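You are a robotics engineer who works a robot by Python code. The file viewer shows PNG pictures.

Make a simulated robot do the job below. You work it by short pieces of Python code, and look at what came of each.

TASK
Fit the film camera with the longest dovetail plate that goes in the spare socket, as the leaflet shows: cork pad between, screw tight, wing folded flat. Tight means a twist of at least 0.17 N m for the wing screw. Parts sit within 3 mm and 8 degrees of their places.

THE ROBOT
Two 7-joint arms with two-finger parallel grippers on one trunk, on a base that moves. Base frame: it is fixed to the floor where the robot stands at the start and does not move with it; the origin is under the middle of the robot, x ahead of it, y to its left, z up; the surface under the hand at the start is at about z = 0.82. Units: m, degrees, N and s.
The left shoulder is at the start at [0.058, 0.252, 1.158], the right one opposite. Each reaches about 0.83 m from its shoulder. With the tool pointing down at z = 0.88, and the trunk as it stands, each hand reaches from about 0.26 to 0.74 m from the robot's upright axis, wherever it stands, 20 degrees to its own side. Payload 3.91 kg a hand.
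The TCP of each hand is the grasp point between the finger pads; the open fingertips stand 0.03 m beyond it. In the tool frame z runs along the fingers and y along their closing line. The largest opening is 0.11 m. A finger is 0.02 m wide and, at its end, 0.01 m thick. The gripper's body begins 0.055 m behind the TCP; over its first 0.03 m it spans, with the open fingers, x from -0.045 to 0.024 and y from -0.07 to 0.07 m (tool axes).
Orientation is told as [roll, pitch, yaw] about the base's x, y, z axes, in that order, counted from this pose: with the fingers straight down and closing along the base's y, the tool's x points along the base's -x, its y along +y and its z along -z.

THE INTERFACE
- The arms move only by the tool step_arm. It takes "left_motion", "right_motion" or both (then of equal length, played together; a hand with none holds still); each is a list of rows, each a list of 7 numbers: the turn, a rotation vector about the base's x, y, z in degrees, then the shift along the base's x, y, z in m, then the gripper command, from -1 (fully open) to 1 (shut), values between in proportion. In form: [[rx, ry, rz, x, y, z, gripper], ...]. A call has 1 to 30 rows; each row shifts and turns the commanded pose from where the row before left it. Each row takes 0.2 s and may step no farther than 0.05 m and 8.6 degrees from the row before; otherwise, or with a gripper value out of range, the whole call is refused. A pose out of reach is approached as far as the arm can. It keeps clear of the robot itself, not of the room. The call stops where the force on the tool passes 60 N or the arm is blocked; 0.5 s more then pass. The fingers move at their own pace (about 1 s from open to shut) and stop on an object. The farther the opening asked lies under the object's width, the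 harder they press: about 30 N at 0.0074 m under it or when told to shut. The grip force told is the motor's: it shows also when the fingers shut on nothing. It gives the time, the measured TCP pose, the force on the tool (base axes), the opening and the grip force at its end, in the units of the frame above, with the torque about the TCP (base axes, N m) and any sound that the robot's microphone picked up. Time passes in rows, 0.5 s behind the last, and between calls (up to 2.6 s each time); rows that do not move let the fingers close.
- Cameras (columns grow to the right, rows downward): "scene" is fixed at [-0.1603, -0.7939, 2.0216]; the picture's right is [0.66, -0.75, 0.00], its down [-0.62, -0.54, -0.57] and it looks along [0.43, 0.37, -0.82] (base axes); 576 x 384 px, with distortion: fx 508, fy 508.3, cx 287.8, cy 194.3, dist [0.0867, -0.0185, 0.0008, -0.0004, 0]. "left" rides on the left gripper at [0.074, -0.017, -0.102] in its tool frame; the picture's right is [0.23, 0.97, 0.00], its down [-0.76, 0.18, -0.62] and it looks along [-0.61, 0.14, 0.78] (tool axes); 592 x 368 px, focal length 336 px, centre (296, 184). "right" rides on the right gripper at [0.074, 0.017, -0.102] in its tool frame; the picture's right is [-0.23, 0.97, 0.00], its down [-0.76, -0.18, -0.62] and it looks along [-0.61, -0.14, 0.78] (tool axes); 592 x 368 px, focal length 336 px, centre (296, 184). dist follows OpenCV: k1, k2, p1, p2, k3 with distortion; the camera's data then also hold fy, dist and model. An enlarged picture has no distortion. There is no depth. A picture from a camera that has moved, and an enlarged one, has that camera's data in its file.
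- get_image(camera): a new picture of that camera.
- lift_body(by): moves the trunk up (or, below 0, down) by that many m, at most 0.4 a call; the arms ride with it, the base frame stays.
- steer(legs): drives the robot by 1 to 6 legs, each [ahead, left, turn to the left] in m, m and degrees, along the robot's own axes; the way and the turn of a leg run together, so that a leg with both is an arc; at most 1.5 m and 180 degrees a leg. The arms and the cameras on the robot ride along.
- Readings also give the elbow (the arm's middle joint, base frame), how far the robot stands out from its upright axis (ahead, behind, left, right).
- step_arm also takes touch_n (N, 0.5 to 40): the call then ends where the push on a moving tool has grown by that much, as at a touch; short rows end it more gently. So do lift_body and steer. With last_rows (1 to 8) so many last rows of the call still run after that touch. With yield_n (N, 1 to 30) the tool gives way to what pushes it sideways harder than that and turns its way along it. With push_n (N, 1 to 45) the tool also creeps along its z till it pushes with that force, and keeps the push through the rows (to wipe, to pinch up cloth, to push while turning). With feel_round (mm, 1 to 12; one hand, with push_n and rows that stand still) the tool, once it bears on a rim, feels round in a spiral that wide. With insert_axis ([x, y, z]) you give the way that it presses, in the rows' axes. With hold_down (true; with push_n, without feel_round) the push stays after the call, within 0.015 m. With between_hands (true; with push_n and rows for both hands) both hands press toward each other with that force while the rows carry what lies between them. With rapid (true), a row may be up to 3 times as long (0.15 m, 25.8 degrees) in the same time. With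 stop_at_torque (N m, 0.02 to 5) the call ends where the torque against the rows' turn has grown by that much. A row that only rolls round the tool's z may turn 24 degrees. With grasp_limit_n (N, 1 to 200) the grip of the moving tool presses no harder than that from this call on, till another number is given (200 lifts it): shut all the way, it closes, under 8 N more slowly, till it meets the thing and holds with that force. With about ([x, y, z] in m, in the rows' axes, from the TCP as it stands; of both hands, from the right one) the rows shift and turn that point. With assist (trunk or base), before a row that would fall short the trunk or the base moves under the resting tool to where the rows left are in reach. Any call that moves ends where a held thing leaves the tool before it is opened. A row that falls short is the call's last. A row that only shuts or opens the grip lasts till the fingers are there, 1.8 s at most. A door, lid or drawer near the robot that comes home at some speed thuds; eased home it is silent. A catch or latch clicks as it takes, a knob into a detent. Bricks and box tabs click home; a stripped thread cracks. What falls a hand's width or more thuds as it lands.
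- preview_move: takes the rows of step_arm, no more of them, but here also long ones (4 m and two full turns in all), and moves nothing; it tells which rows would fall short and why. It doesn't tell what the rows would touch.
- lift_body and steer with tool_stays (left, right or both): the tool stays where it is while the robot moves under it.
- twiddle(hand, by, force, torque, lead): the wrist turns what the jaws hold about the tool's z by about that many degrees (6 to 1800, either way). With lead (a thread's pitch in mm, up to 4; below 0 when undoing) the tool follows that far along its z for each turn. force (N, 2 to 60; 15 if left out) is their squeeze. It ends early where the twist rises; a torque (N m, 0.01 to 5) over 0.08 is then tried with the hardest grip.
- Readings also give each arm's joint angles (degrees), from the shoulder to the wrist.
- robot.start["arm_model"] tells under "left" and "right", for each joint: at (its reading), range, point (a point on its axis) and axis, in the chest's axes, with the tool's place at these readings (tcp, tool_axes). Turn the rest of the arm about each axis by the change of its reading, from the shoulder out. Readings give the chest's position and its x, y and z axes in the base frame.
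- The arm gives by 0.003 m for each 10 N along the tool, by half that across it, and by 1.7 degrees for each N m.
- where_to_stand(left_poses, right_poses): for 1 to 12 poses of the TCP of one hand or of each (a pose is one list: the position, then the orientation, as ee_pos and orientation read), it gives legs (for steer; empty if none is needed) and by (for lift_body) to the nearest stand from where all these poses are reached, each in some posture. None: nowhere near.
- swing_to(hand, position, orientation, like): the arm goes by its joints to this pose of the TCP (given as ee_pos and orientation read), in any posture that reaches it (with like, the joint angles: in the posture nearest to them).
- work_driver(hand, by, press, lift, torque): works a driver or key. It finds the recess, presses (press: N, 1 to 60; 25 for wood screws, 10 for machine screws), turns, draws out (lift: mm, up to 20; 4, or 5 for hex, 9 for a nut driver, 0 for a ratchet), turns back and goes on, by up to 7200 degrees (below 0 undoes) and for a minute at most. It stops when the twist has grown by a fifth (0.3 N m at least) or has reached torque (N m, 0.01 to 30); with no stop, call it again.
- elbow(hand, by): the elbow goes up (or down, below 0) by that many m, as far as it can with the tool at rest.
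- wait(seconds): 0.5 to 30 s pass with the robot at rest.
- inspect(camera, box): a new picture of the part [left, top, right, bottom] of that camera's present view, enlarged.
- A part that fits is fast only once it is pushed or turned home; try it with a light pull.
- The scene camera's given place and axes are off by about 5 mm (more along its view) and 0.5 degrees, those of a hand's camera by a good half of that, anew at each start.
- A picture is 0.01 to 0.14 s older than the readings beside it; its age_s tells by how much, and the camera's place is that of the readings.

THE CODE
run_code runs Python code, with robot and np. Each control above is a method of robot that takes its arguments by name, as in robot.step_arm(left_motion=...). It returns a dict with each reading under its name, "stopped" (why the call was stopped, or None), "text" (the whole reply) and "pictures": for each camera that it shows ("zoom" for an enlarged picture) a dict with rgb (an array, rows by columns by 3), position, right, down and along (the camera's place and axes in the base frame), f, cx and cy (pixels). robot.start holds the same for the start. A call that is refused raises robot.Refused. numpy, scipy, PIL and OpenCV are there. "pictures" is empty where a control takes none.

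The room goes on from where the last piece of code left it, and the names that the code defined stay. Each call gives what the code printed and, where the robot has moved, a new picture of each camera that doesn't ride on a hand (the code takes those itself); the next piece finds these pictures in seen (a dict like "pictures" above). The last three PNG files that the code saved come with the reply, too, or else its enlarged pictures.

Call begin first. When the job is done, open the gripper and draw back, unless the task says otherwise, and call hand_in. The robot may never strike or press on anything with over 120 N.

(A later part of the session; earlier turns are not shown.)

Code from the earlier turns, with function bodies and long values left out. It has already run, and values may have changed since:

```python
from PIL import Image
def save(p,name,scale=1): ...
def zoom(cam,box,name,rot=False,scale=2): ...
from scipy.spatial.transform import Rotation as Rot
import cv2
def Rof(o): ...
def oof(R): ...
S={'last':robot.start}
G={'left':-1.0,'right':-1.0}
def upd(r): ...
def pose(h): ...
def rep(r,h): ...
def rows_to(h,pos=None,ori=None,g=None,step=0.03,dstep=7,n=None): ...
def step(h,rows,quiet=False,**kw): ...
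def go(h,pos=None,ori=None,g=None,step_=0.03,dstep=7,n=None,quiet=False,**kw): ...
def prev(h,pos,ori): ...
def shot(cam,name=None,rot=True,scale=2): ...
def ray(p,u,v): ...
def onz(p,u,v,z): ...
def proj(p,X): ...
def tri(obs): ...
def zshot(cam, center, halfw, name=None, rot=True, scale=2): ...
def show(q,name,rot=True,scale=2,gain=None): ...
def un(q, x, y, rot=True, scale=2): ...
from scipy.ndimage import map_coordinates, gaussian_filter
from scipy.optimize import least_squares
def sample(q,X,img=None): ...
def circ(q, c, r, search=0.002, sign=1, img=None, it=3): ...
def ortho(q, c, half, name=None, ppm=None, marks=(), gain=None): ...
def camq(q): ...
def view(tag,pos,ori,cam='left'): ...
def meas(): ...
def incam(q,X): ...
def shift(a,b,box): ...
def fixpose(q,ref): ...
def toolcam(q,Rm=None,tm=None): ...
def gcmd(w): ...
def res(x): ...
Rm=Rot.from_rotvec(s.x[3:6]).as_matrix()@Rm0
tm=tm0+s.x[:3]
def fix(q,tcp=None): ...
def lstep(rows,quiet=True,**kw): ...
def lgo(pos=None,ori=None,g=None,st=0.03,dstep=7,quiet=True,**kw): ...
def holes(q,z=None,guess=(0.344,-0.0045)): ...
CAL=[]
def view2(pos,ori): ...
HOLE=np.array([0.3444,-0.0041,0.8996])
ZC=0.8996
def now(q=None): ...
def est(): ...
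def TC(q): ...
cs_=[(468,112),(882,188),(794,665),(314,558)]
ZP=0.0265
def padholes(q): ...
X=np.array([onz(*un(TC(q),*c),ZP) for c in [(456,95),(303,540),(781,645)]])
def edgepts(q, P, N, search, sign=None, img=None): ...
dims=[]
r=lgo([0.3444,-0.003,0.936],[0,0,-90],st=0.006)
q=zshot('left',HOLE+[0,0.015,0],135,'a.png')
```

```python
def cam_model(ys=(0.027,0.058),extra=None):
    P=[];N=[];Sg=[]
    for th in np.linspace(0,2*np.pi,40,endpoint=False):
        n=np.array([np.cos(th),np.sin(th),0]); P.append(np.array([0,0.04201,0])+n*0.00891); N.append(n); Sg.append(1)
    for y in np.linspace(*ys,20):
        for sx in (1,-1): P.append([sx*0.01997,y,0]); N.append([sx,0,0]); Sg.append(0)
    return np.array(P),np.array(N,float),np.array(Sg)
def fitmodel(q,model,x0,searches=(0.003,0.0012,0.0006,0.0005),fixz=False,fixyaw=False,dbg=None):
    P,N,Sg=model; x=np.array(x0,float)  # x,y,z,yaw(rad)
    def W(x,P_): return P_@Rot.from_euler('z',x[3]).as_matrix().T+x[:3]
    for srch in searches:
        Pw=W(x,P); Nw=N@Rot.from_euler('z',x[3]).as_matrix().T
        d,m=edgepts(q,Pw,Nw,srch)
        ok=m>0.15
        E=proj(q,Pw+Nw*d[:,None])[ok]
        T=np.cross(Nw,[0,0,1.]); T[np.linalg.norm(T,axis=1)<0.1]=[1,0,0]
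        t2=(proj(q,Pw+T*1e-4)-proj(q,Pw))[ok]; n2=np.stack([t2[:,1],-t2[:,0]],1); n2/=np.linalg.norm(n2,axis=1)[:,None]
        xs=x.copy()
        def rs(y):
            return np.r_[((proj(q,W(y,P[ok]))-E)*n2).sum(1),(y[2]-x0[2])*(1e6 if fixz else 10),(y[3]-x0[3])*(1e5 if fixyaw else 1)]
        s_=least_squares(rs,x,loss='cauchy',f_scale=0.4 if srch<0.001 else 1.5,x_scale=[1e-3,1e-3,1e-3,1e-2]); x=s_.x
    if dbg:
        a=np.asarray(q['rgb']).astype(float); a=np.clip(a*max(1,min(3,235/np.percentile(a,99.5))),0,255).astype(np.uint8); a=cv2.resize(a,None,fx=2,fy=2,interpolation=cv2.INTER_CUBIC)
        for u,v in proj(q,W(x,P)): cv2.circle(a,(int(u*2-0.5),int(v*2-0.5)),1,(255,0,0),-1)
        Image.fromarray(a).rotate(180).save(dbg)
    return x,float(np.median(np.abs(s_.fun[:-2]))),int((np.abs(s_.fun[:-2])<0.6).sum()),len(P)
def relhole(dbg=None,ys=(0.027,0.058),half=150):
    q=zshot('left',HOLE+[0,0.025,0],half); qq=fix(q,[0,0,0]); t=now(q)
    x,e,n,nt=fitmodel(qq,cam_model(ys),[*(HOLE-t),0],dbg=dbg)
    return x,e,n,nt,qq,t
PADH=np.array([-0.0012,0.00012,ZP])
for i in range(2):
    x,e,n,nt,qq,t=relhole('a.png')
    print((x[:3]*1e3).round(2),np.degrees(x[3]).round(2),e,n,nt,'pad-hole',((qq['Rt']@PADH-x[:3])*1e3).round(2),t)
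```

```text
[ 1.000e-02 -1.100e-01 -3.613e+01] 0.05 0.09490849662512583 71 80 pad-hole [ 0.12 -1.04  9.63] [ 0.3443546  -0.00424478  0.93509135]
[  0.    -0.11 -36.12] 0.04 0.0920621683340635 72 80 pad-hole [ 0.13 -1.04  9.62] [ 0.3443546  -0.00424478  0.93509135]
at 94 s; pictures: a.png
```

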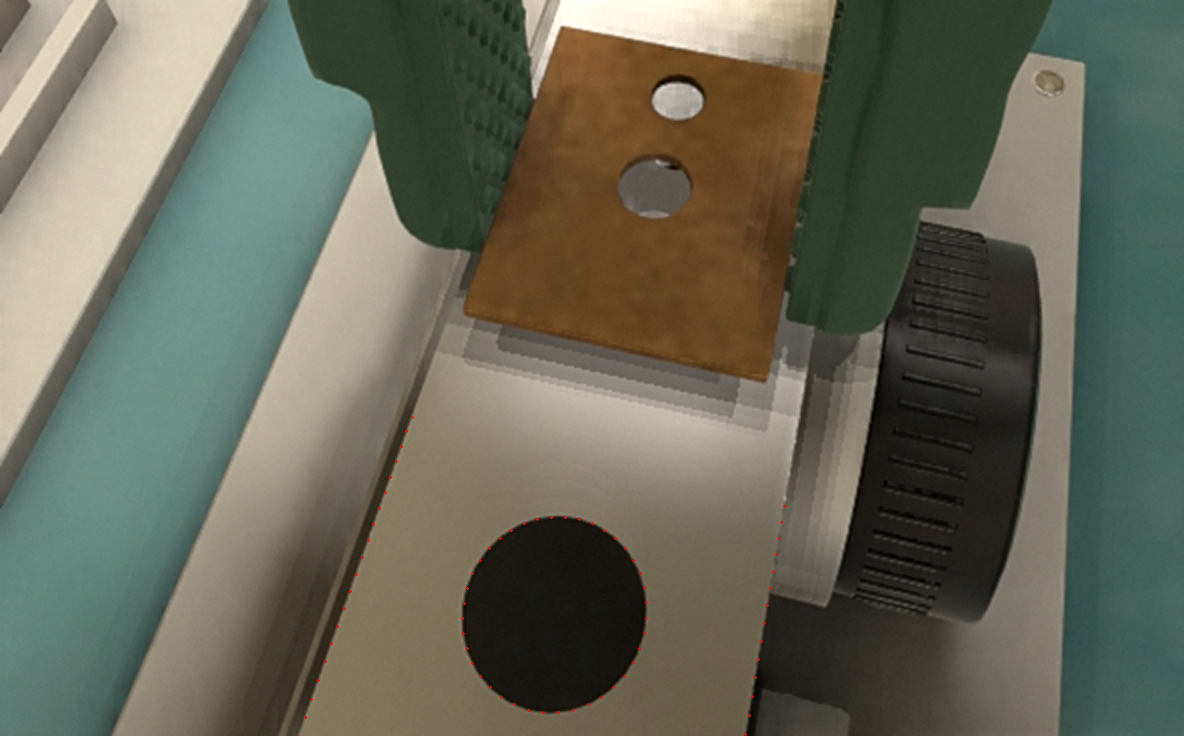

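```python
def mv(d,g=None,n=1,rv=(0,0,0),**kw):
    g=G['left'] if g is None else g
    return lstep([[*[float(a)/n for a in rv],*[float(a)*1e-3/n for a in d],g]]*n,**kw)
def padoff(dbg=None):
    x,e,n,nt,qq,t=relhole(dbg); o=(qq['Rt']@PADH-x[:3])*1e3
    print('rel',(x[:3]*1e3).round(2),'yaw',np.degrees(x[3]).round(2),round(e,2),n,'pad-hole',o.round(2),S['last']['left_force'],S['last']['left_orientation']); return o
r=mv([-0.1,1.0,-3.5],n=2); o=padoff('a.png')
```

```text
rel [ -0.14  -1.77 -32.5 ] yaw 0.01 0.09 75 pad-hole [0.1  0.45 6.01] [0.6, 0.2, -0.4] [-0.4, -0.2, -90.0]
at 95 s; pictures: scene, a.png
```

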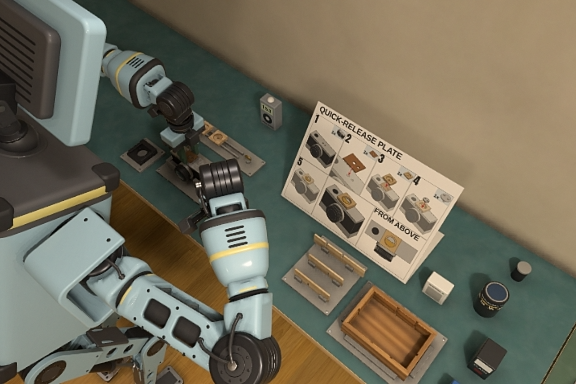

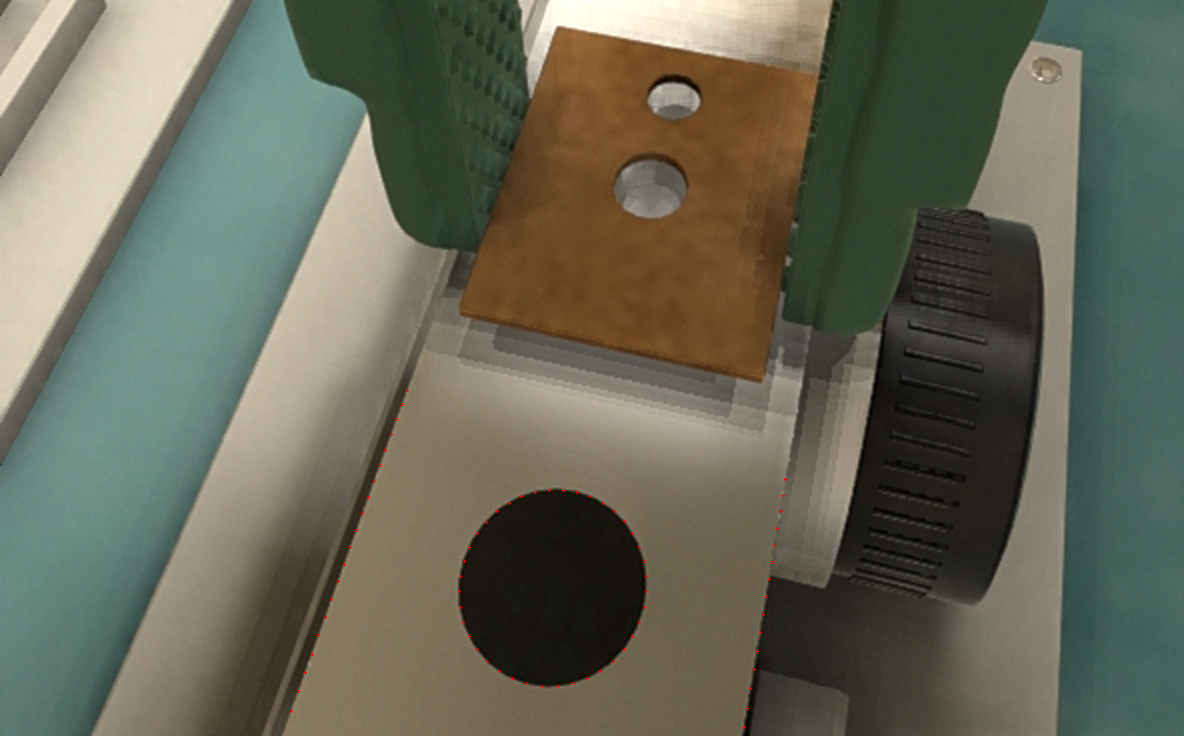

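```python
r=mv([-0.1,-0.3,-2.1],n=2); o=padoff()
q=zshot('left',HOLE+[0,-0.003,0],60,'a.png')
```

```text
rel [ -0.05  -1.95 -30.45] yaw 0.17 0.13 74 pad-hole [-0.03  0.63  3.95] [0.1, 0.3, -0.5] [-0.4, -0.2, -90.0]
at 95 s; pictures: scene, a.png
```

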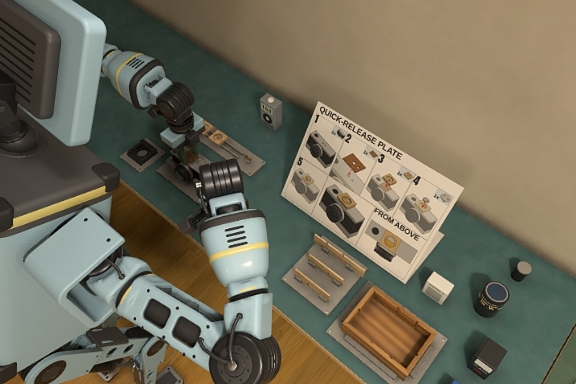

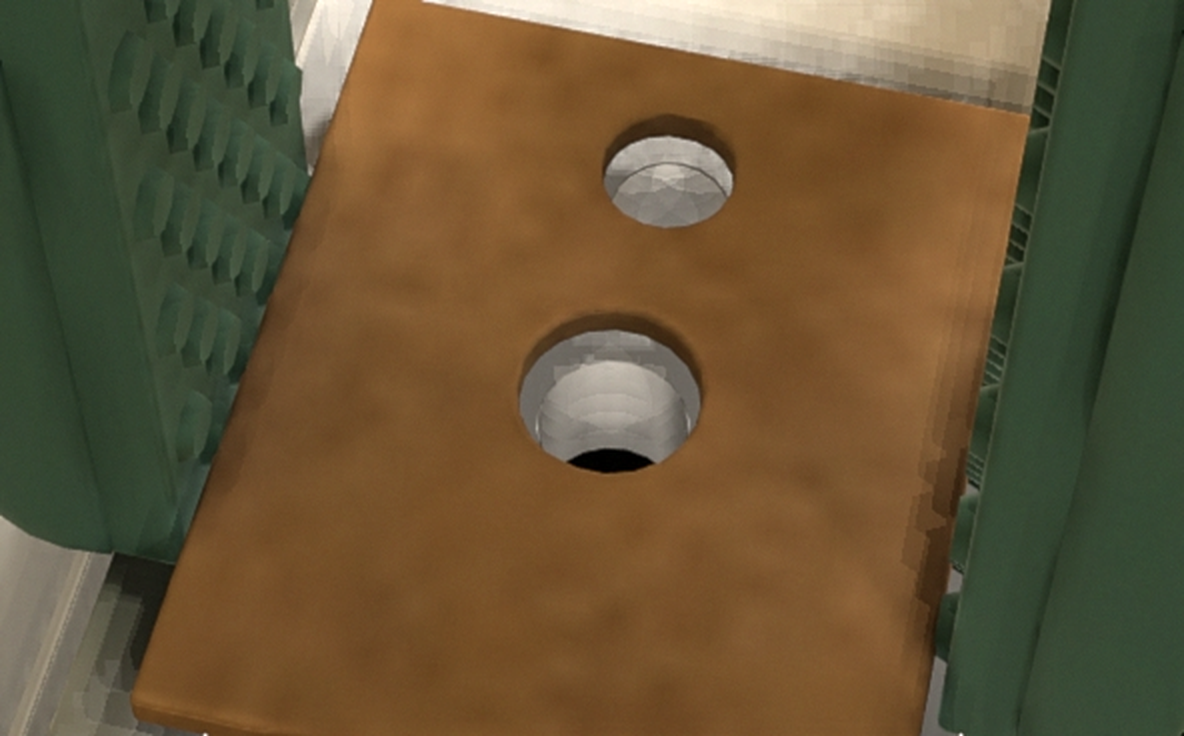

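```python
def hop(d,up=2.0,**kw):
    g=G['left']
    return lstep([[0,0,0,d[0]*1e-3,d[1]*1e-3,up*1e-3,g],[0,0,0,0,0,0,g],[0,0,0,0,0,(d[2]-up)*0.5e-3,g],[0,0,0,0,0,(d[2]-up)*0.5e-3,g]],**kw)
for i in range(5):
    if abs(o[0])<0.2 and abs(o[1])<0.2: break
    r=hop([-o[0]*0.8,-o[1]*0.8,float(np.clip(3.75-o[2],-0.5,0.5))]); o=padoff()
q=zshot('left',HOLE+[0,-0.003,0],60,'a.png')
```

```text
rel [  0.16  -0.59 -30.35] yaw 0.12 0.15 70 pad-hole [-0.21 -0.73  3.85] [-0.7, -0.1, 0.8] [-0.3, -0.2, -89.9]
rel [  0.22  -1.93 -30.34] yaw 0.11 0.1 73 pad-hole [-0.27  0.64  3.84] [0.3, 0.2, 1.7] [-0.3, -0.2, -89.9]
rel [ -0.76  -0.8  -30.49] yaw -0.01 0.1 72 pad-hole [ 0.69 -0.48  4.  ] [1.1, -0.1, -0.3] [-0.3, -0.2, -90.0]
rel [  0.62  -1.12 -30.29] yaw 0.07 0.11 74 pad-hole [-0.64 -0.2   3.8 ] [0.0, -0.2, 2.0] [-0.2, -0.2, -89.8]
rel [ -0.26  -1.79 -30.37] yaw 0.03 0.13 73 pad-hole [0.18 0.51 3.87] [0.5, -0.1, 0.9] [-0.2, -0.2, -89.8]
at 100 s; pictures: scene, a.png
```

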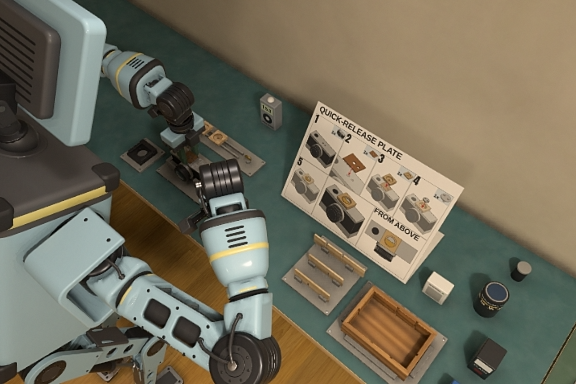

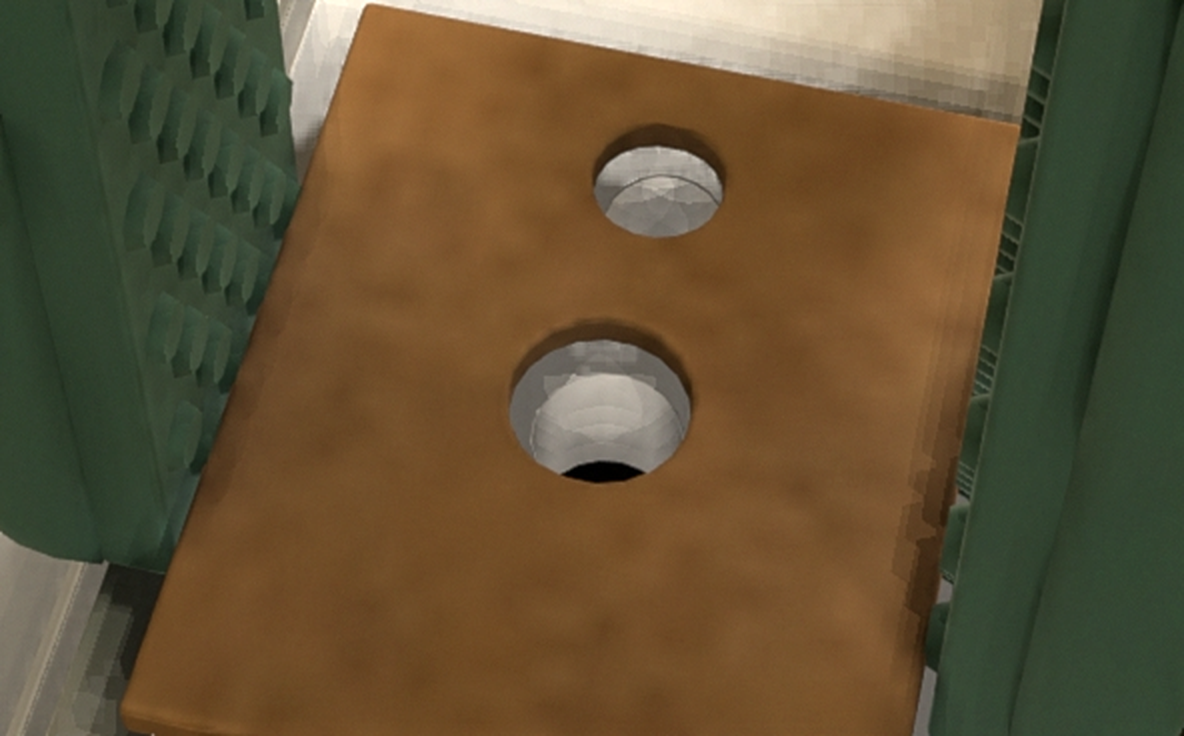

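```python
for i in range(8):
    if abs(o[0])<0.22 and abs(o[1])<0.22: break
    r=hop([-o[0]*0.35,-o[1]*0.35,0.0]); o=padoff()
q=zshot('left',HOLE+[0,-0.003,0],60,'a.png')
```

```text
rel [ -0.24  -1.8  -30.39] yaw -0.0 0.11 73 pad-hole [0.16 0.52 3.89] [-0.7, 0.4, 0.8] [-0.2, -0.2, -89.8]
rel [  0.62  -1.15 -30.31] yaw 0.11 0.13 74 pad-hole [-0.65 -0.12  3.81] [0.1, -0.6, 1.0] [-0.2, -0.2, -89.8]
rel [ -0.15  -1.82 -30.34] yaw 0.01 0.12 73 pad-hole [0.11 0.49 3.84] [-0.5, -0.8, 0.9] [-0.2, -0.2, -89.8]
rel [ -0.78  -1.14 -30.38] yaw 0.15 0.11 71 pad-hole [ 0.71 -0.16  3.89] [0.5, 0.6, 0.1] [-0.4, -0.2, -89.9]
rel [  0.26  -1.08 -30.31] yaw 0.19 0.12 72 pad-hole [-0.3  -0.22  3.82] [-0.6, 0.8, 1.3] [-0.4, -0.2, -89.9]
rel [  0.33  -1.2  -30.35] yaw 0.19 0.12 73 pad-hole [-0.35 -0.11  3.85] [-0.1, 0.4, 3.3] [-0.3, -0.1, -89.9]
rel [  0.34  -1.2  -30.29] yaw 0.13 0.13 74 pad-hole [-0.36 -0.11  3.79] [0.3, -0.6, 1.6] [-0.3, -0.1, -89.9]
rel [  0.55  -1.3  -30.35] yaw 0.25 0.11 73 pad-hole [-0.59 -0.01  3.86] [-0.8, 0.4, 0.8] [-0.4, -0.3, -89.9]
at 109 s; pictures: scene, a.png
```

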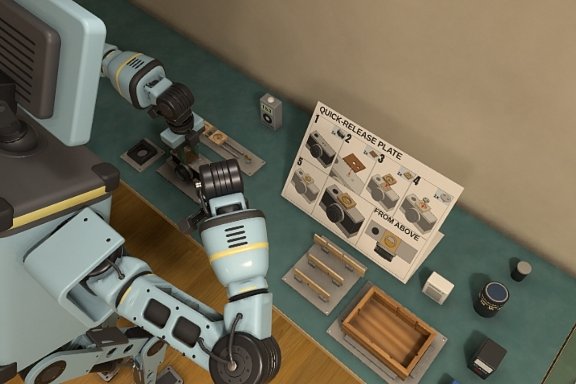

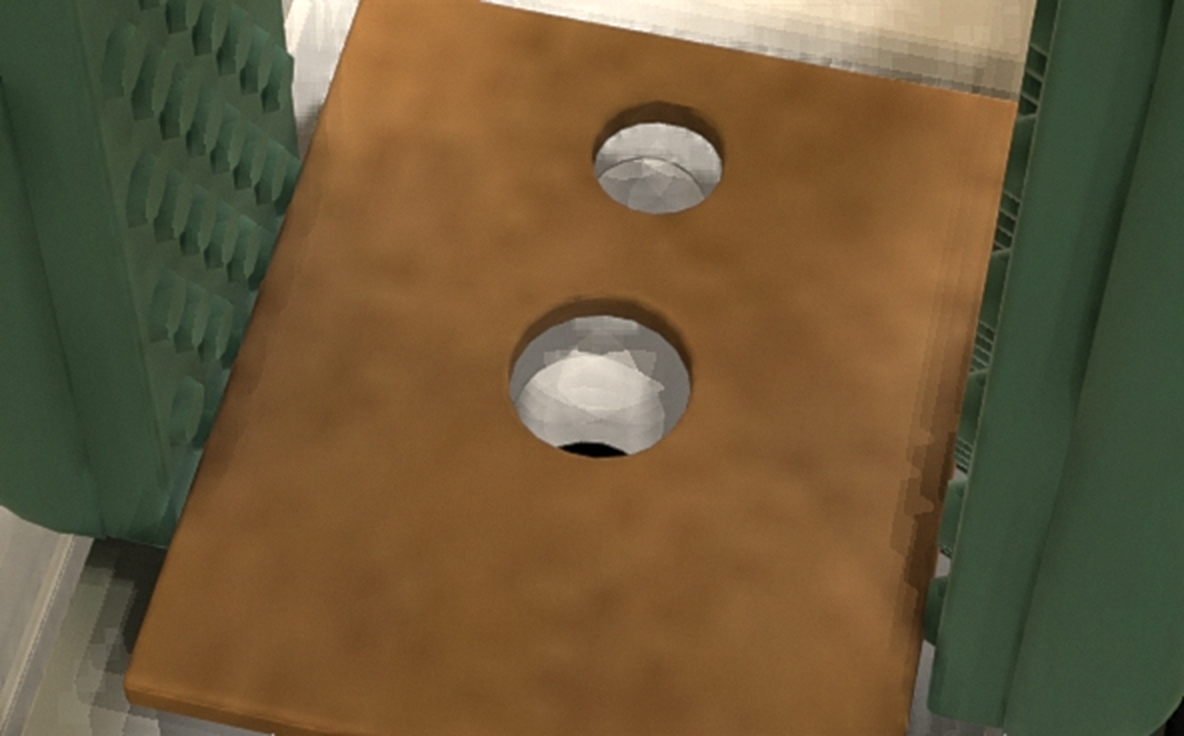

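```python
for i in range(12):
    if np.hypot(o[0],o[1])<0.3: break
    r=hop([-o[0]*0.4,-o[1]*0.4,0.05 if S['last']['left_force'][2]>1.5 else 0]); o=padoff()
q=zshot('left',HOLE+[0,-0.003,0],60,'a.png')
```

```text
rel [ -0.34  -1.99 -30.39] yaw 0.17 0.11 72 pad-hole [0.33 0.72 3.89] [0.2, -0.7, 0.2] [-0.3, -0.4, -89.9]
rel [ -0.31  -1.18 -30.41] yaw 0.04 0.1 71 pad-hole [ 0.24 -0.14  3.91] [-0.2, 0.0, 2.0] [-0.3, -0.4, -89.9]
at 111 s; pictures: scene, a.png
```

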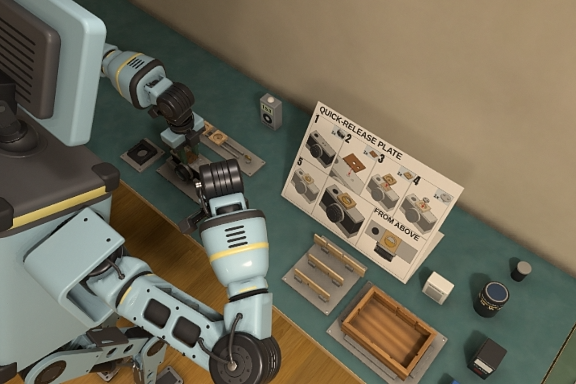

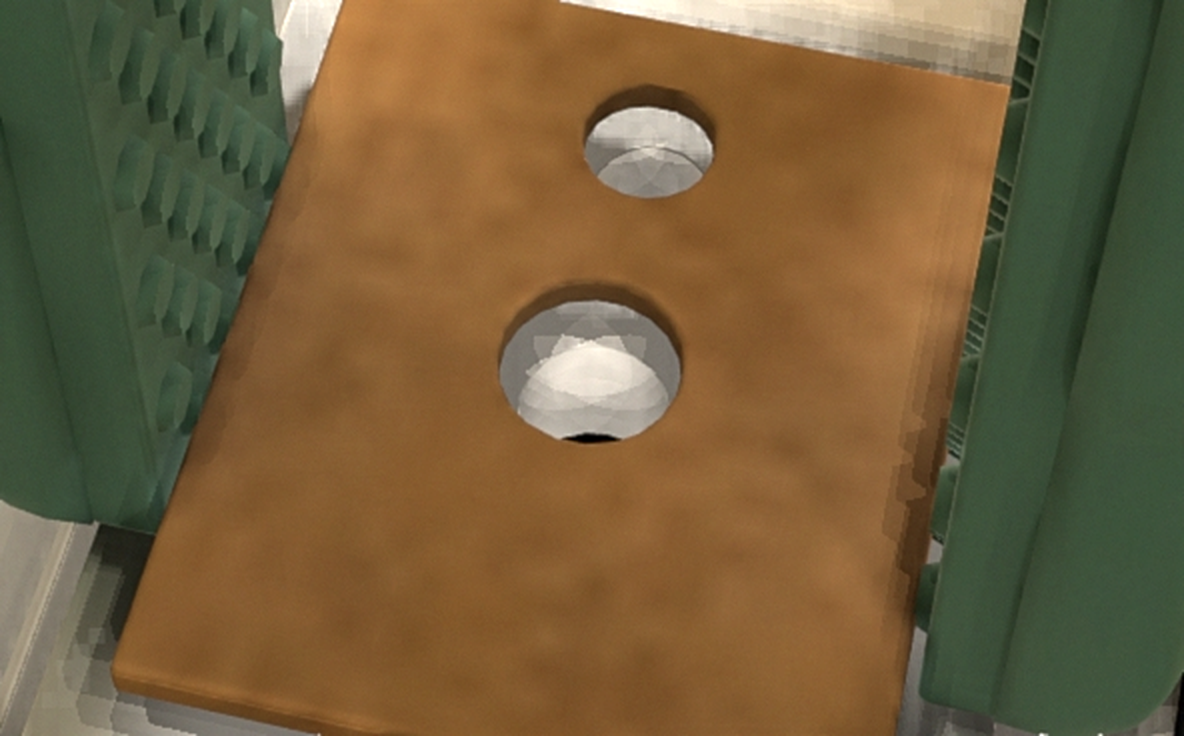

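```python
r=lstep([[0,0,0,0,0,0,gcmd(0.036)]],quiet=False)
q=zshot('left',HOLE+[0,-0.003,0],60,'a.png')
r=mv([0,0,12],n=3); r=mv([0,0,30],g=gcmd(0.07),n=2)
r=lgo([0.3444,-0.02,0.975],[-22,0,-90]); rep(r,'left')
q=zshot('left',HOLE+[0,-0.003,0],60,'b.png')
```

```text
left t 111.1 pos [0.3447, -0.0035, 0.9304] ori [-0.3, -0.4, -89.9] F [-0.1, -0.2, 1.0] T [0.0, 0.01, 0.02] open 0.0355 gf 0.0 stopped None
   > left joints allow a turn about the tool's z of: [160.0, -180.0]
left t 114.2 pos [0.3454, -0.0204, 0.9752] ori [-22.3, 0.0, -90.4] F [0.1, 0.6, 0.0] T [0.02, 0.01, 0.04] open 0.0694 gf 0.0 stopped None
   > left joints allow a turn about the tool's z of: [150.0, -220.0]
at 114 s; pictures: scene, a.png, b.png
```

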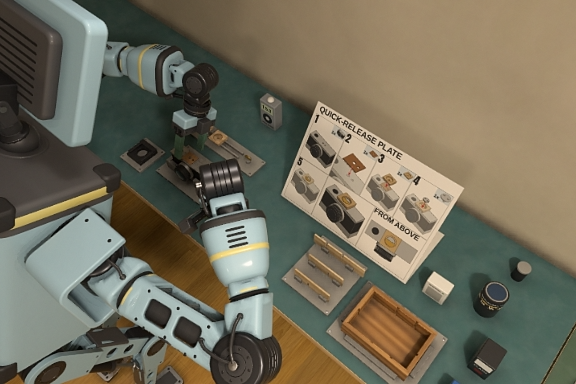

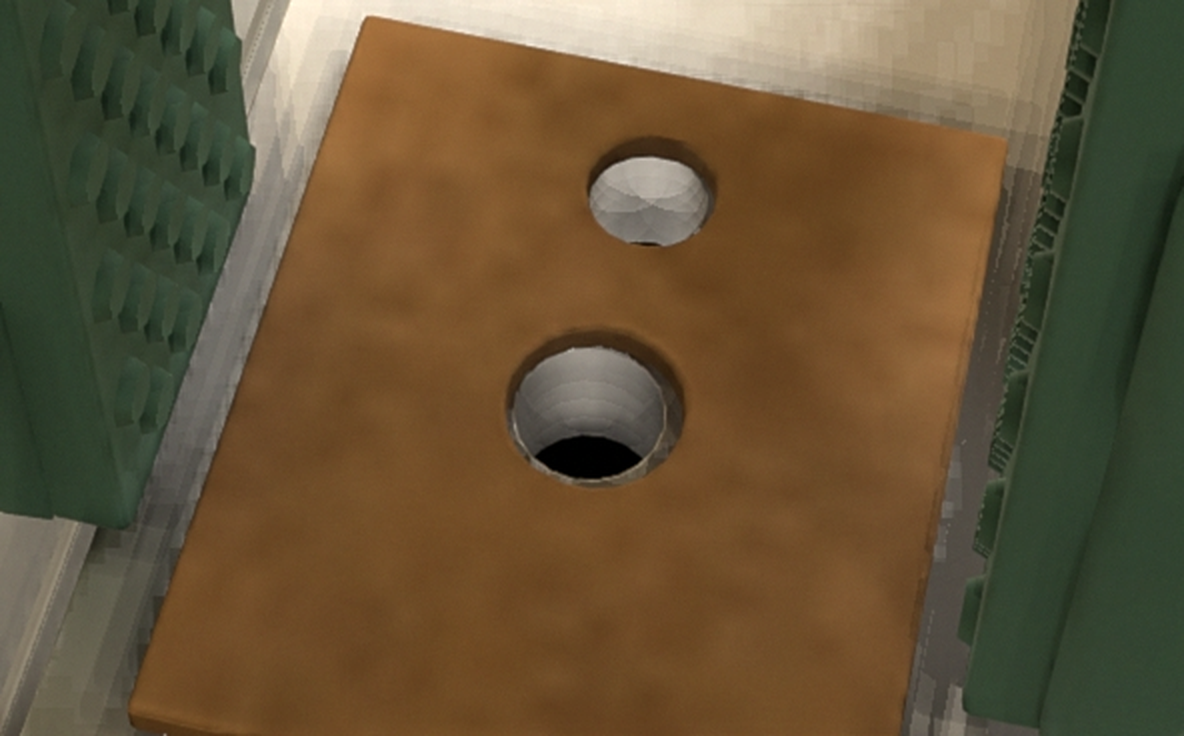

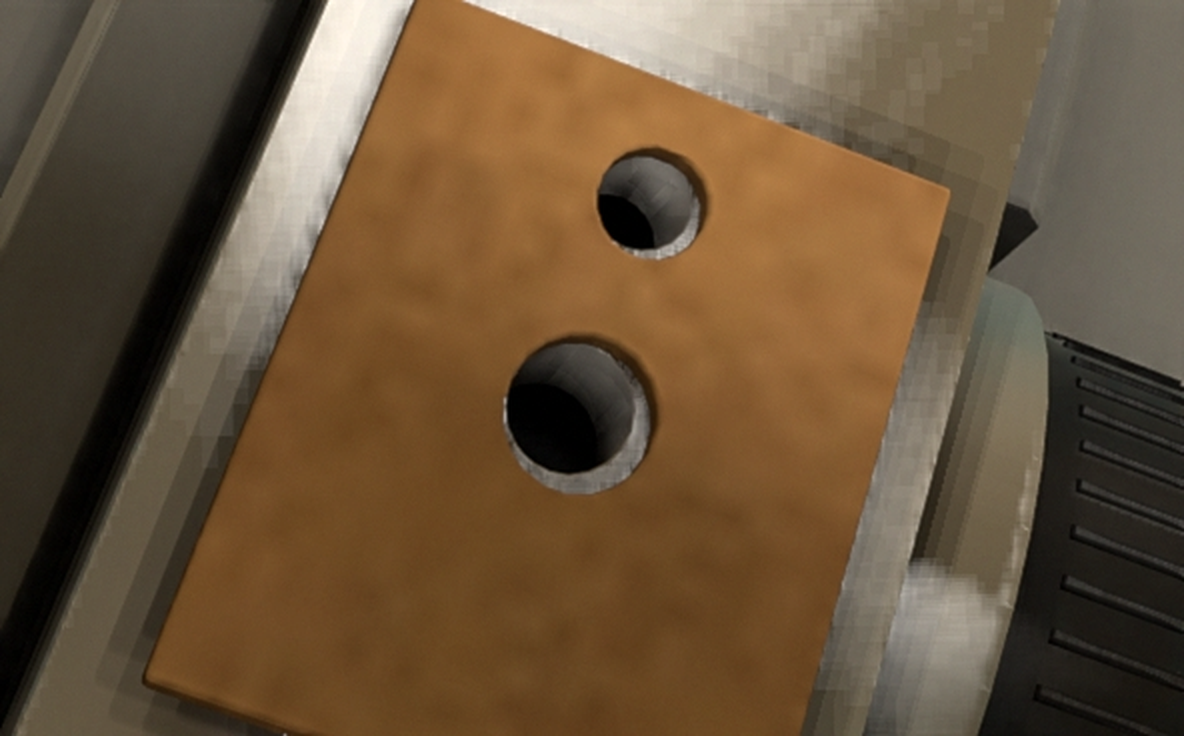

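```python
r=lgo([0.338,-0.022,0.965],[0,26,-90]); rep(r,'left')
q=zshot('left',HOLE+[0,-0.004,0],50,'b.png'); qq=fix(q,now(q)); print(qq['position'])
x,e,n,nt,q3,t=relhole(half=170); print(x,e,n,t)
qq=fix(q,[0,0,0]); zc=x[2]
cb=circ(qq,x[:3],0.00336,search=0.0005); cs=circ(qq,x[:3]+[0,-0.012,0],0.00278,search=0.0005)
print(cb,cs)
ortho(qq,x[:3]+[0,-0.005,0.0015],0.012,'a.png',marks=[(x[0],x[1],0.0041),(x[0],x[1]-0.012,0.0031)]);
```

```text
left t 115.7 pos [0.3389, -0.0223, 0.9642] ori [0.3, 26.0, -89.5] F [-0.3, 0.2, 0.0] T [-0.03, -0.01, -0.01] open 0.0694 gf 0.1 stopped None
   > left joints allow a turn about the tool's z of: [160.0, -180.0]
[ 0.32186053 -0.00145621  1.08631113]
[ 0.00563592  0.01881502 -0.06482037  0.00094394] 0.1414182470869628 78 [ 0.33872737 -0.02305112  0.96394351]
(array([ 0.00572773,  0.01876786, -0.06482037]), np.float64(0.0033810601004505823), 4.8749244444499856e-05) (array([ 0.0056463 ,  0.00690059, -0.06482037]), np.float64(0.002683196756834198), 5.06985497100564e-05)
at 116 s; pictures: scene, b.png, a.png
```

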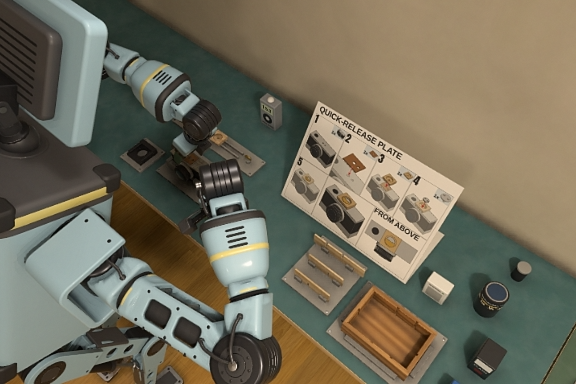

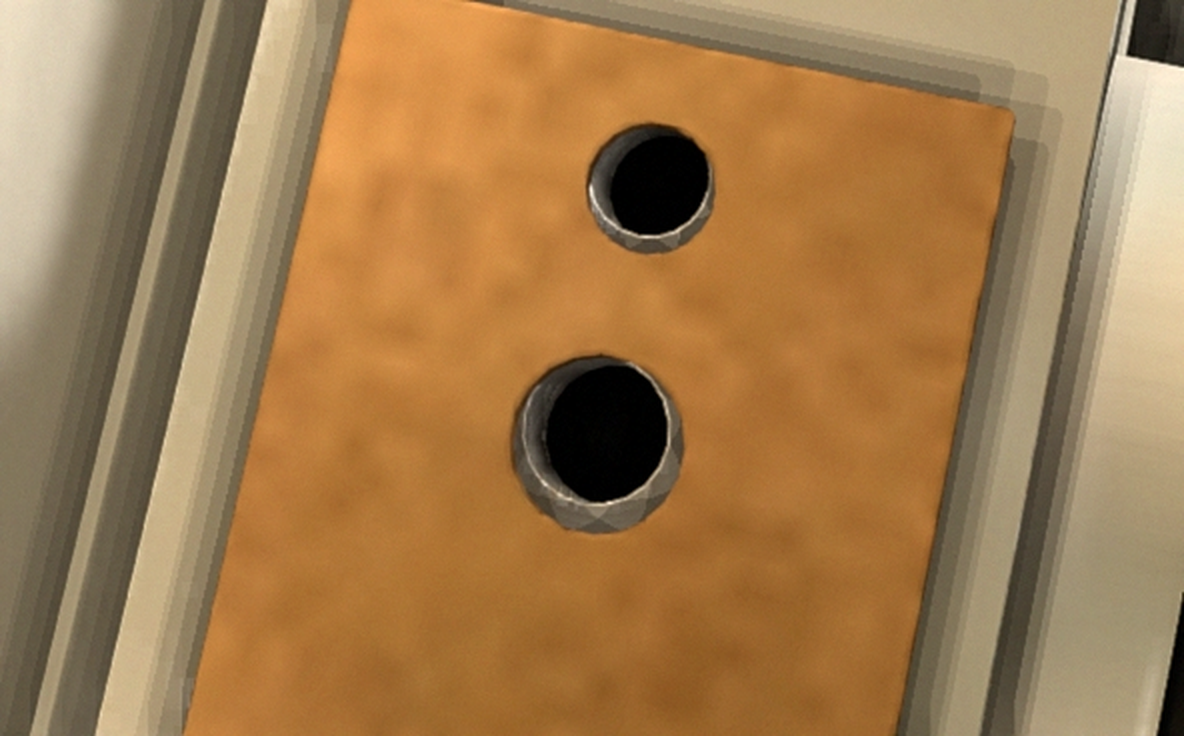

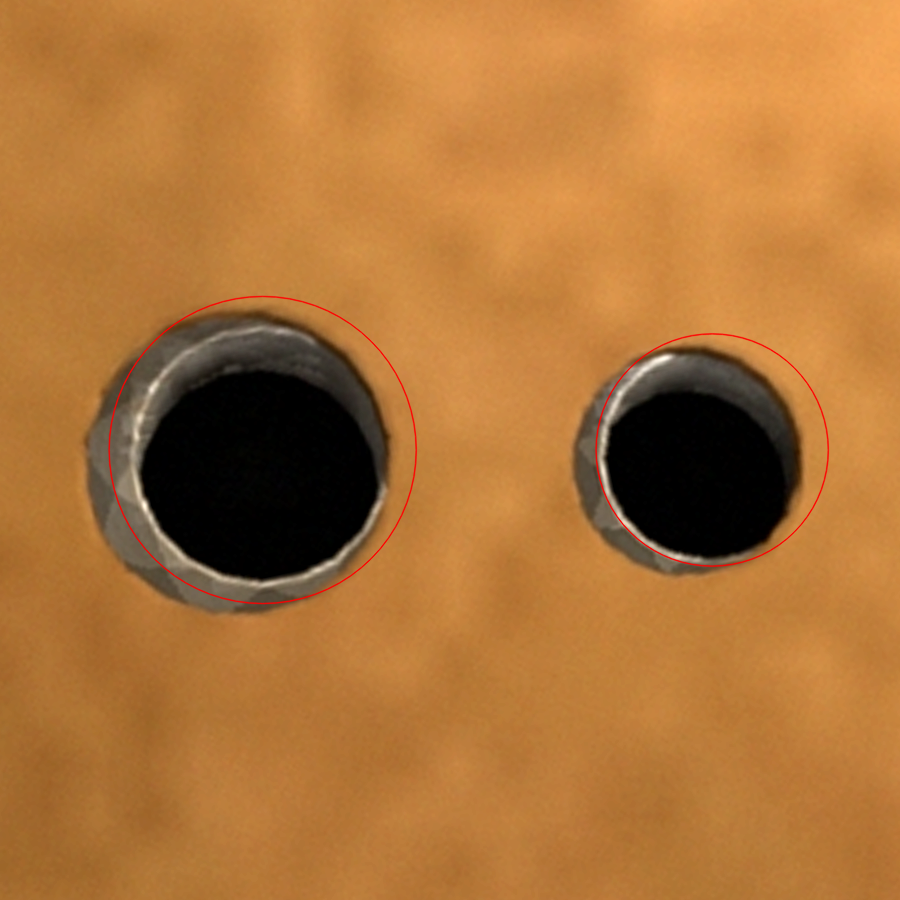

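```python
r=lgo([0.3444,-0.0056,0.96],[0,0,-45],g=gcmd(0.049))
r=lgo([0.3444,-0.0056,0.945],[0,0,0])
r=lgo([0.3444,-0.0056,0.936],[0,0,0],st=0.005); rep(r,'left')
q=zshot('left',HOLE+[0,0,0],130,'a.png')
def pad_model(t=0.0015):
    P=[];N=[]
    for u in np.linspace(-0.016,0.016,12):
        P.append([0.016,u,t]);N.append([1,0,0])
    for u in np.linspace(-0.013,0.013,10):
        P.append([u,0.019,t]);N.append([0,1,0]); P.append([u,-0.019,t]);N.append([0,-1,0])
    for u in np.linspace(-0.016,0.016,12):
        P.append([-0.016,u,0]);N.append([-1,0,0])
    return np.array(P),np.array(N,float),None
t=now(q); qq=fix(q,[0,0,0])
x,e,n,nt=fitmodel(qq,pad_model(),[*(HOLE-t),0],dbg='b.png'); print((x*1e3).round(2),e,n,nt)
```

```text
left t 120.3 pos [0.3447, -0.0052, 0.9366] ori [-0.1, -0.2, 0.4] F [0.8, 0.4, 0.1] T [-0.04, 0.02, -0.01] open 0.0488 gf 0.1 stopped None
   > left joints allow a turn about the tool's z of: [250.0, -90.0]
[ -0.23   2.78 -36.19   5.52] 0.10490345617677319 43 44
at 120 s; pictures: scene, a.png, b.png
```

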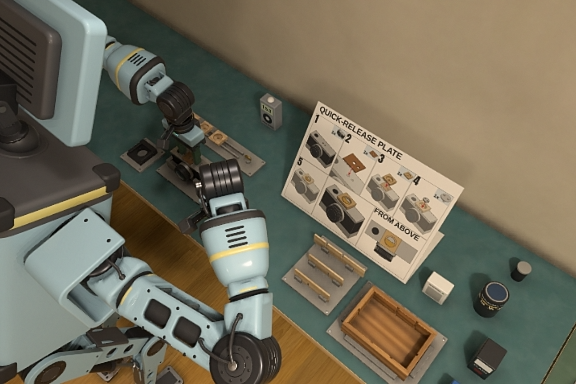

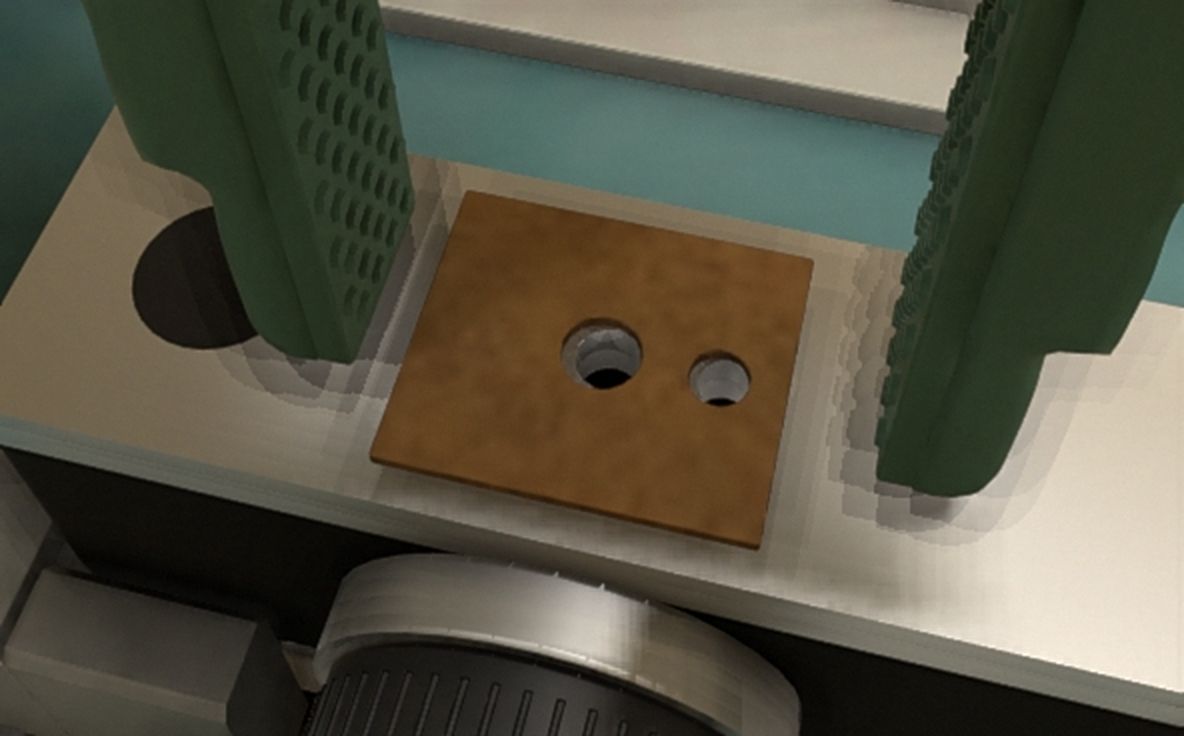

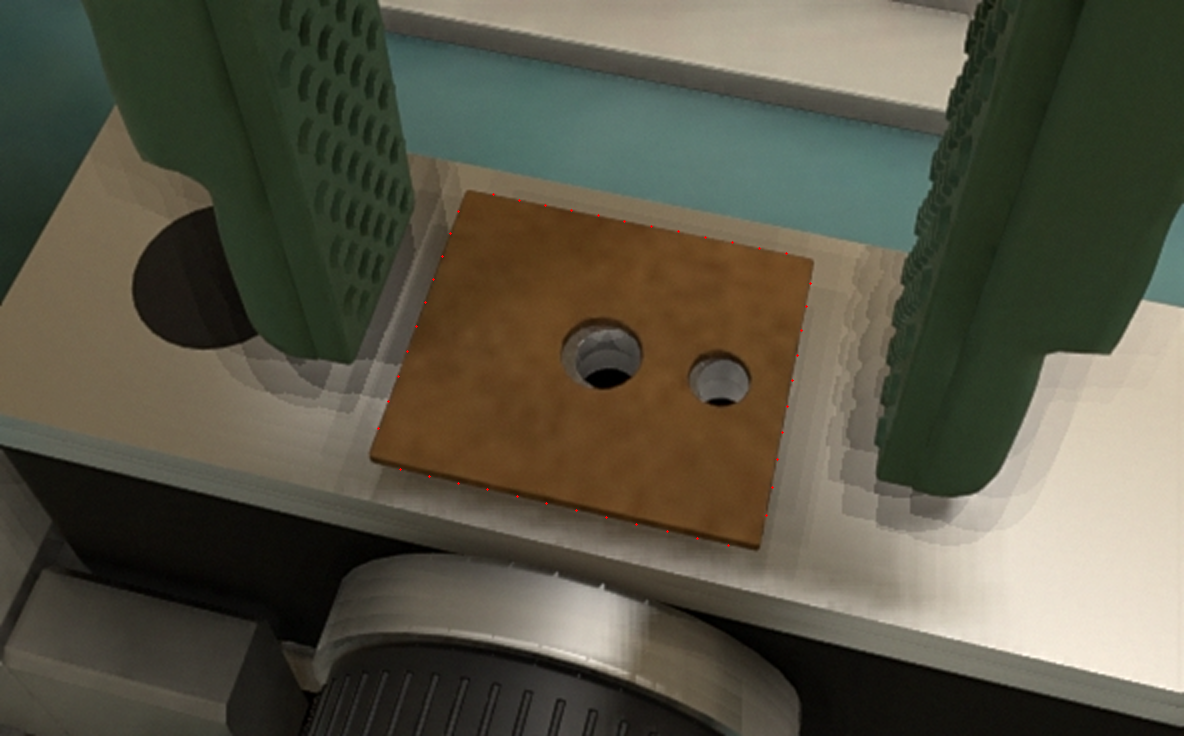

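```python
def padrel(dbg=None,x0=None):
    q=zshot('left',HOLE,110); t=now(q); qq=fix(q,[0,0,0])
    x,e,n,nt=fitmodel(qq,pad_model(),[*(HOLE-t),0] if x0 is None else x0,dbg=dbg); print('pad',(x[:3]*1e3).round(2),np.degrees(x[3]).round(2),round(e,2),n,nt,S['last']['left_force'],S['last']['left_opening']); return x,qq
r=mv([0,0.3,-4.0],n=2); x,qq=padrel()
r=mv([0,0,x[2]*1e3+30.3],n=2); x,qq=padrel('a.png')
```

```text
pad [ -0.47   2.49 -32.25] 0.27 0.08 42 44 [-0.4, -0.3, -0.5] 0.0488
pad [  0.05   2.31 -30.4 ] 0.2 0.13 30 44 [0.5, -1.3, 0.3] 0.0488
at 122 s; pictures: scene, a.png
```

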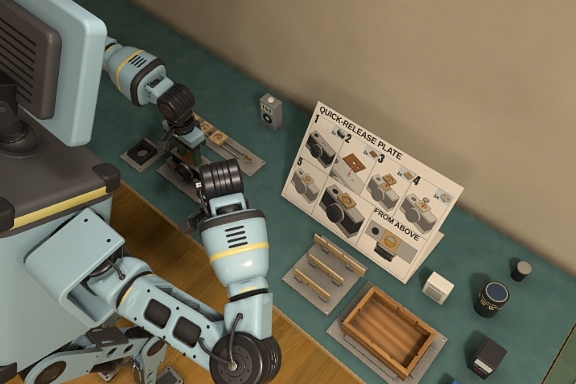

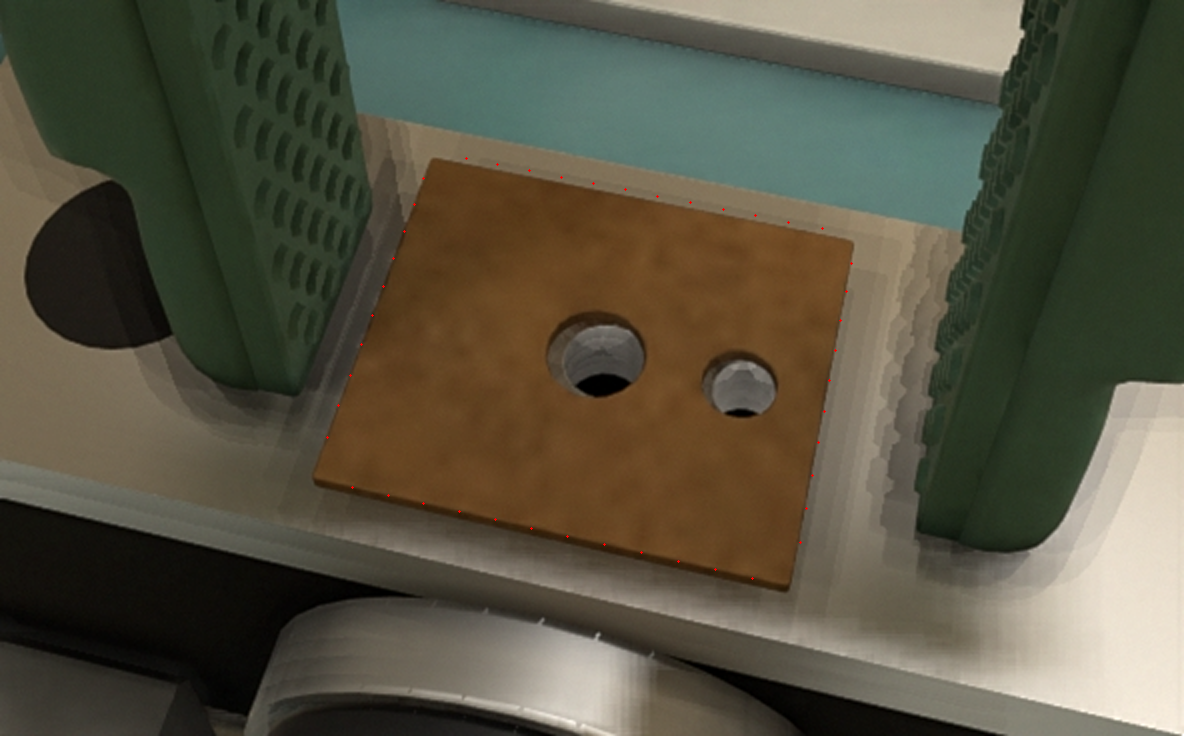

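```python
r=lstep([[0,0,0,0,0,0,gcmd(0.0445)]]); r=lstep([[0,0,0,0,0,0,gcmd(0.0445)]])
x,qq=padrel(None,[-0.0005,0.0023,-0.0304,0.003])
r=lstep([[0,0,0,0,0,0,gcmd(0.0414)]],quiet=False)
x,qq=padrel('a.png',[-0.0005,0.0018,-0.0304,0.003])
```

```text
pad [ -0.73   2.3  -30.42] 0.16 0.11 42 44 [-0.2, 0.8, -0.6] 0.0447
left t 123.5 pos [0.3438, -0.0061, 0.9312] ori [-0.1, 0.3, 0.3] F [-0.3, 0.0, 0.8] T [0.0, 0.03, -0.01] open 0.0418 gf 0.0 stopped None
   > left joints allow a turn about the tool's z of: [250.0, -90.0]
pad [ -0.54   1.54 -30.57] 0.41 0.14 37 44 [-0.3, 0.0, 0.8] 0.0418
at 124 s; pictures: scene, a.png
```

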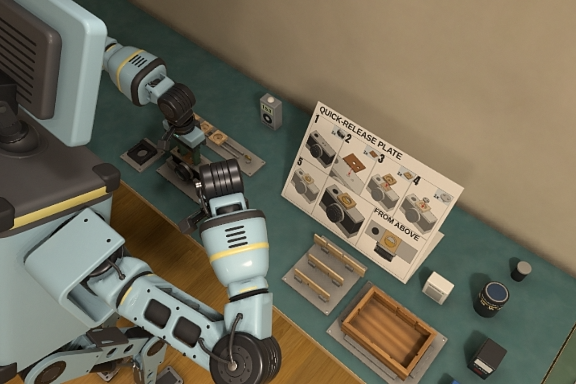

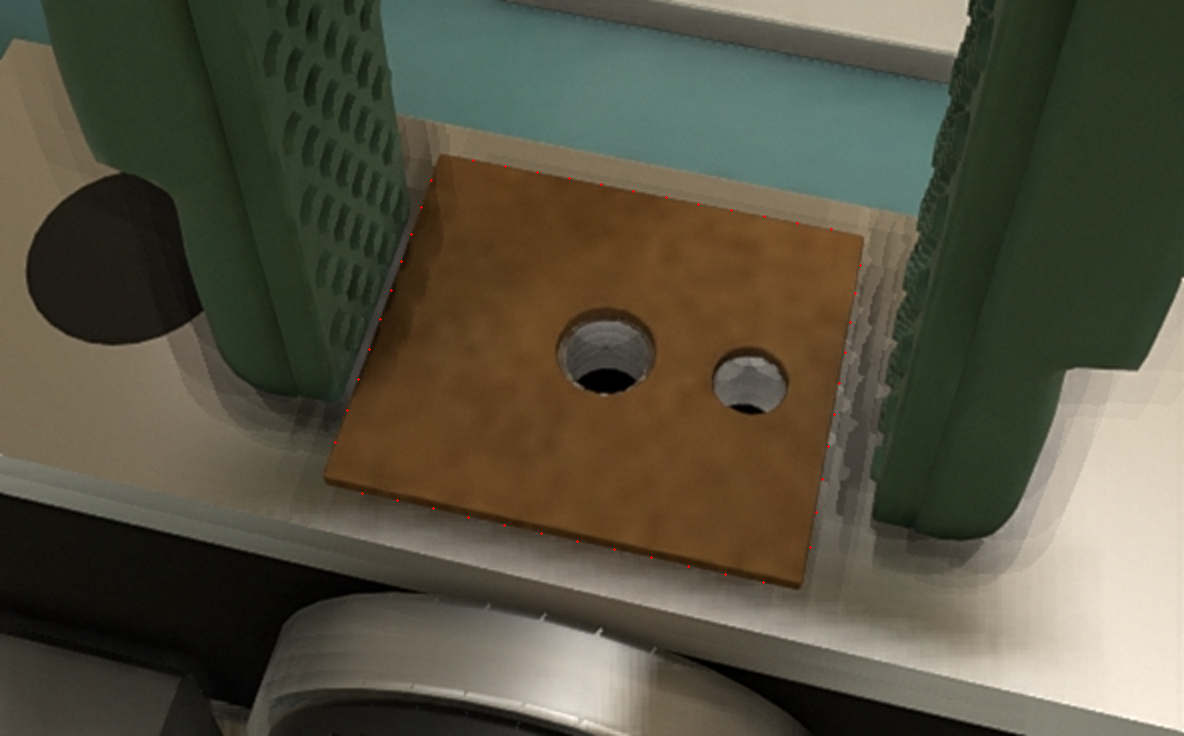

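```python
r=lstep([[0,0,0,0,0,0,gcmd(0.05)]]); r=mv([0,0,12],n=3); r=mv([0,0,22],g=gcmd(0.07),n=2)
r=lgo([0.364,0.012,0.965],[0,26,0]); rep(r,'left')
q=zshot('left',HOLE+[0,-0.004,0],50,'b.png'); t=now(q); print(fix(q,t)['position'])
qq=fix(q,[0,0,0]); cb=circ(qq,HOLE-t,0.00336,search=0.0025,it=4); print(cb); x=cb[0]
ortho(qq,x[:3]+[0,-0.005,0.0015],0.012,'a.png',marks=[(x[0],x[1],0.0041),(x[0],x[1]-0.012,0.0031)]);
```

```text
left t 127.4 pos [0.3632, 0.0115, 0.9637] ori [-0.2, 26.3, -0.2] F [-0.2, -0.2, 0.4] T [0.0, 0.0, 0.01] open 0.0701 gf 0.1 stopped None
   > left joints allow a turn about the tool's z of: [240.0, -130.0]
[ 0.34265488 -0.00360628  1.08644074]
(array([-0.01975909, -0.01592796, -0.0642029 ]), np.float64(0.003414749071842794), 1.6938997422007813e-05)
at 127 s; pictures: scene, b.png, a.png
```

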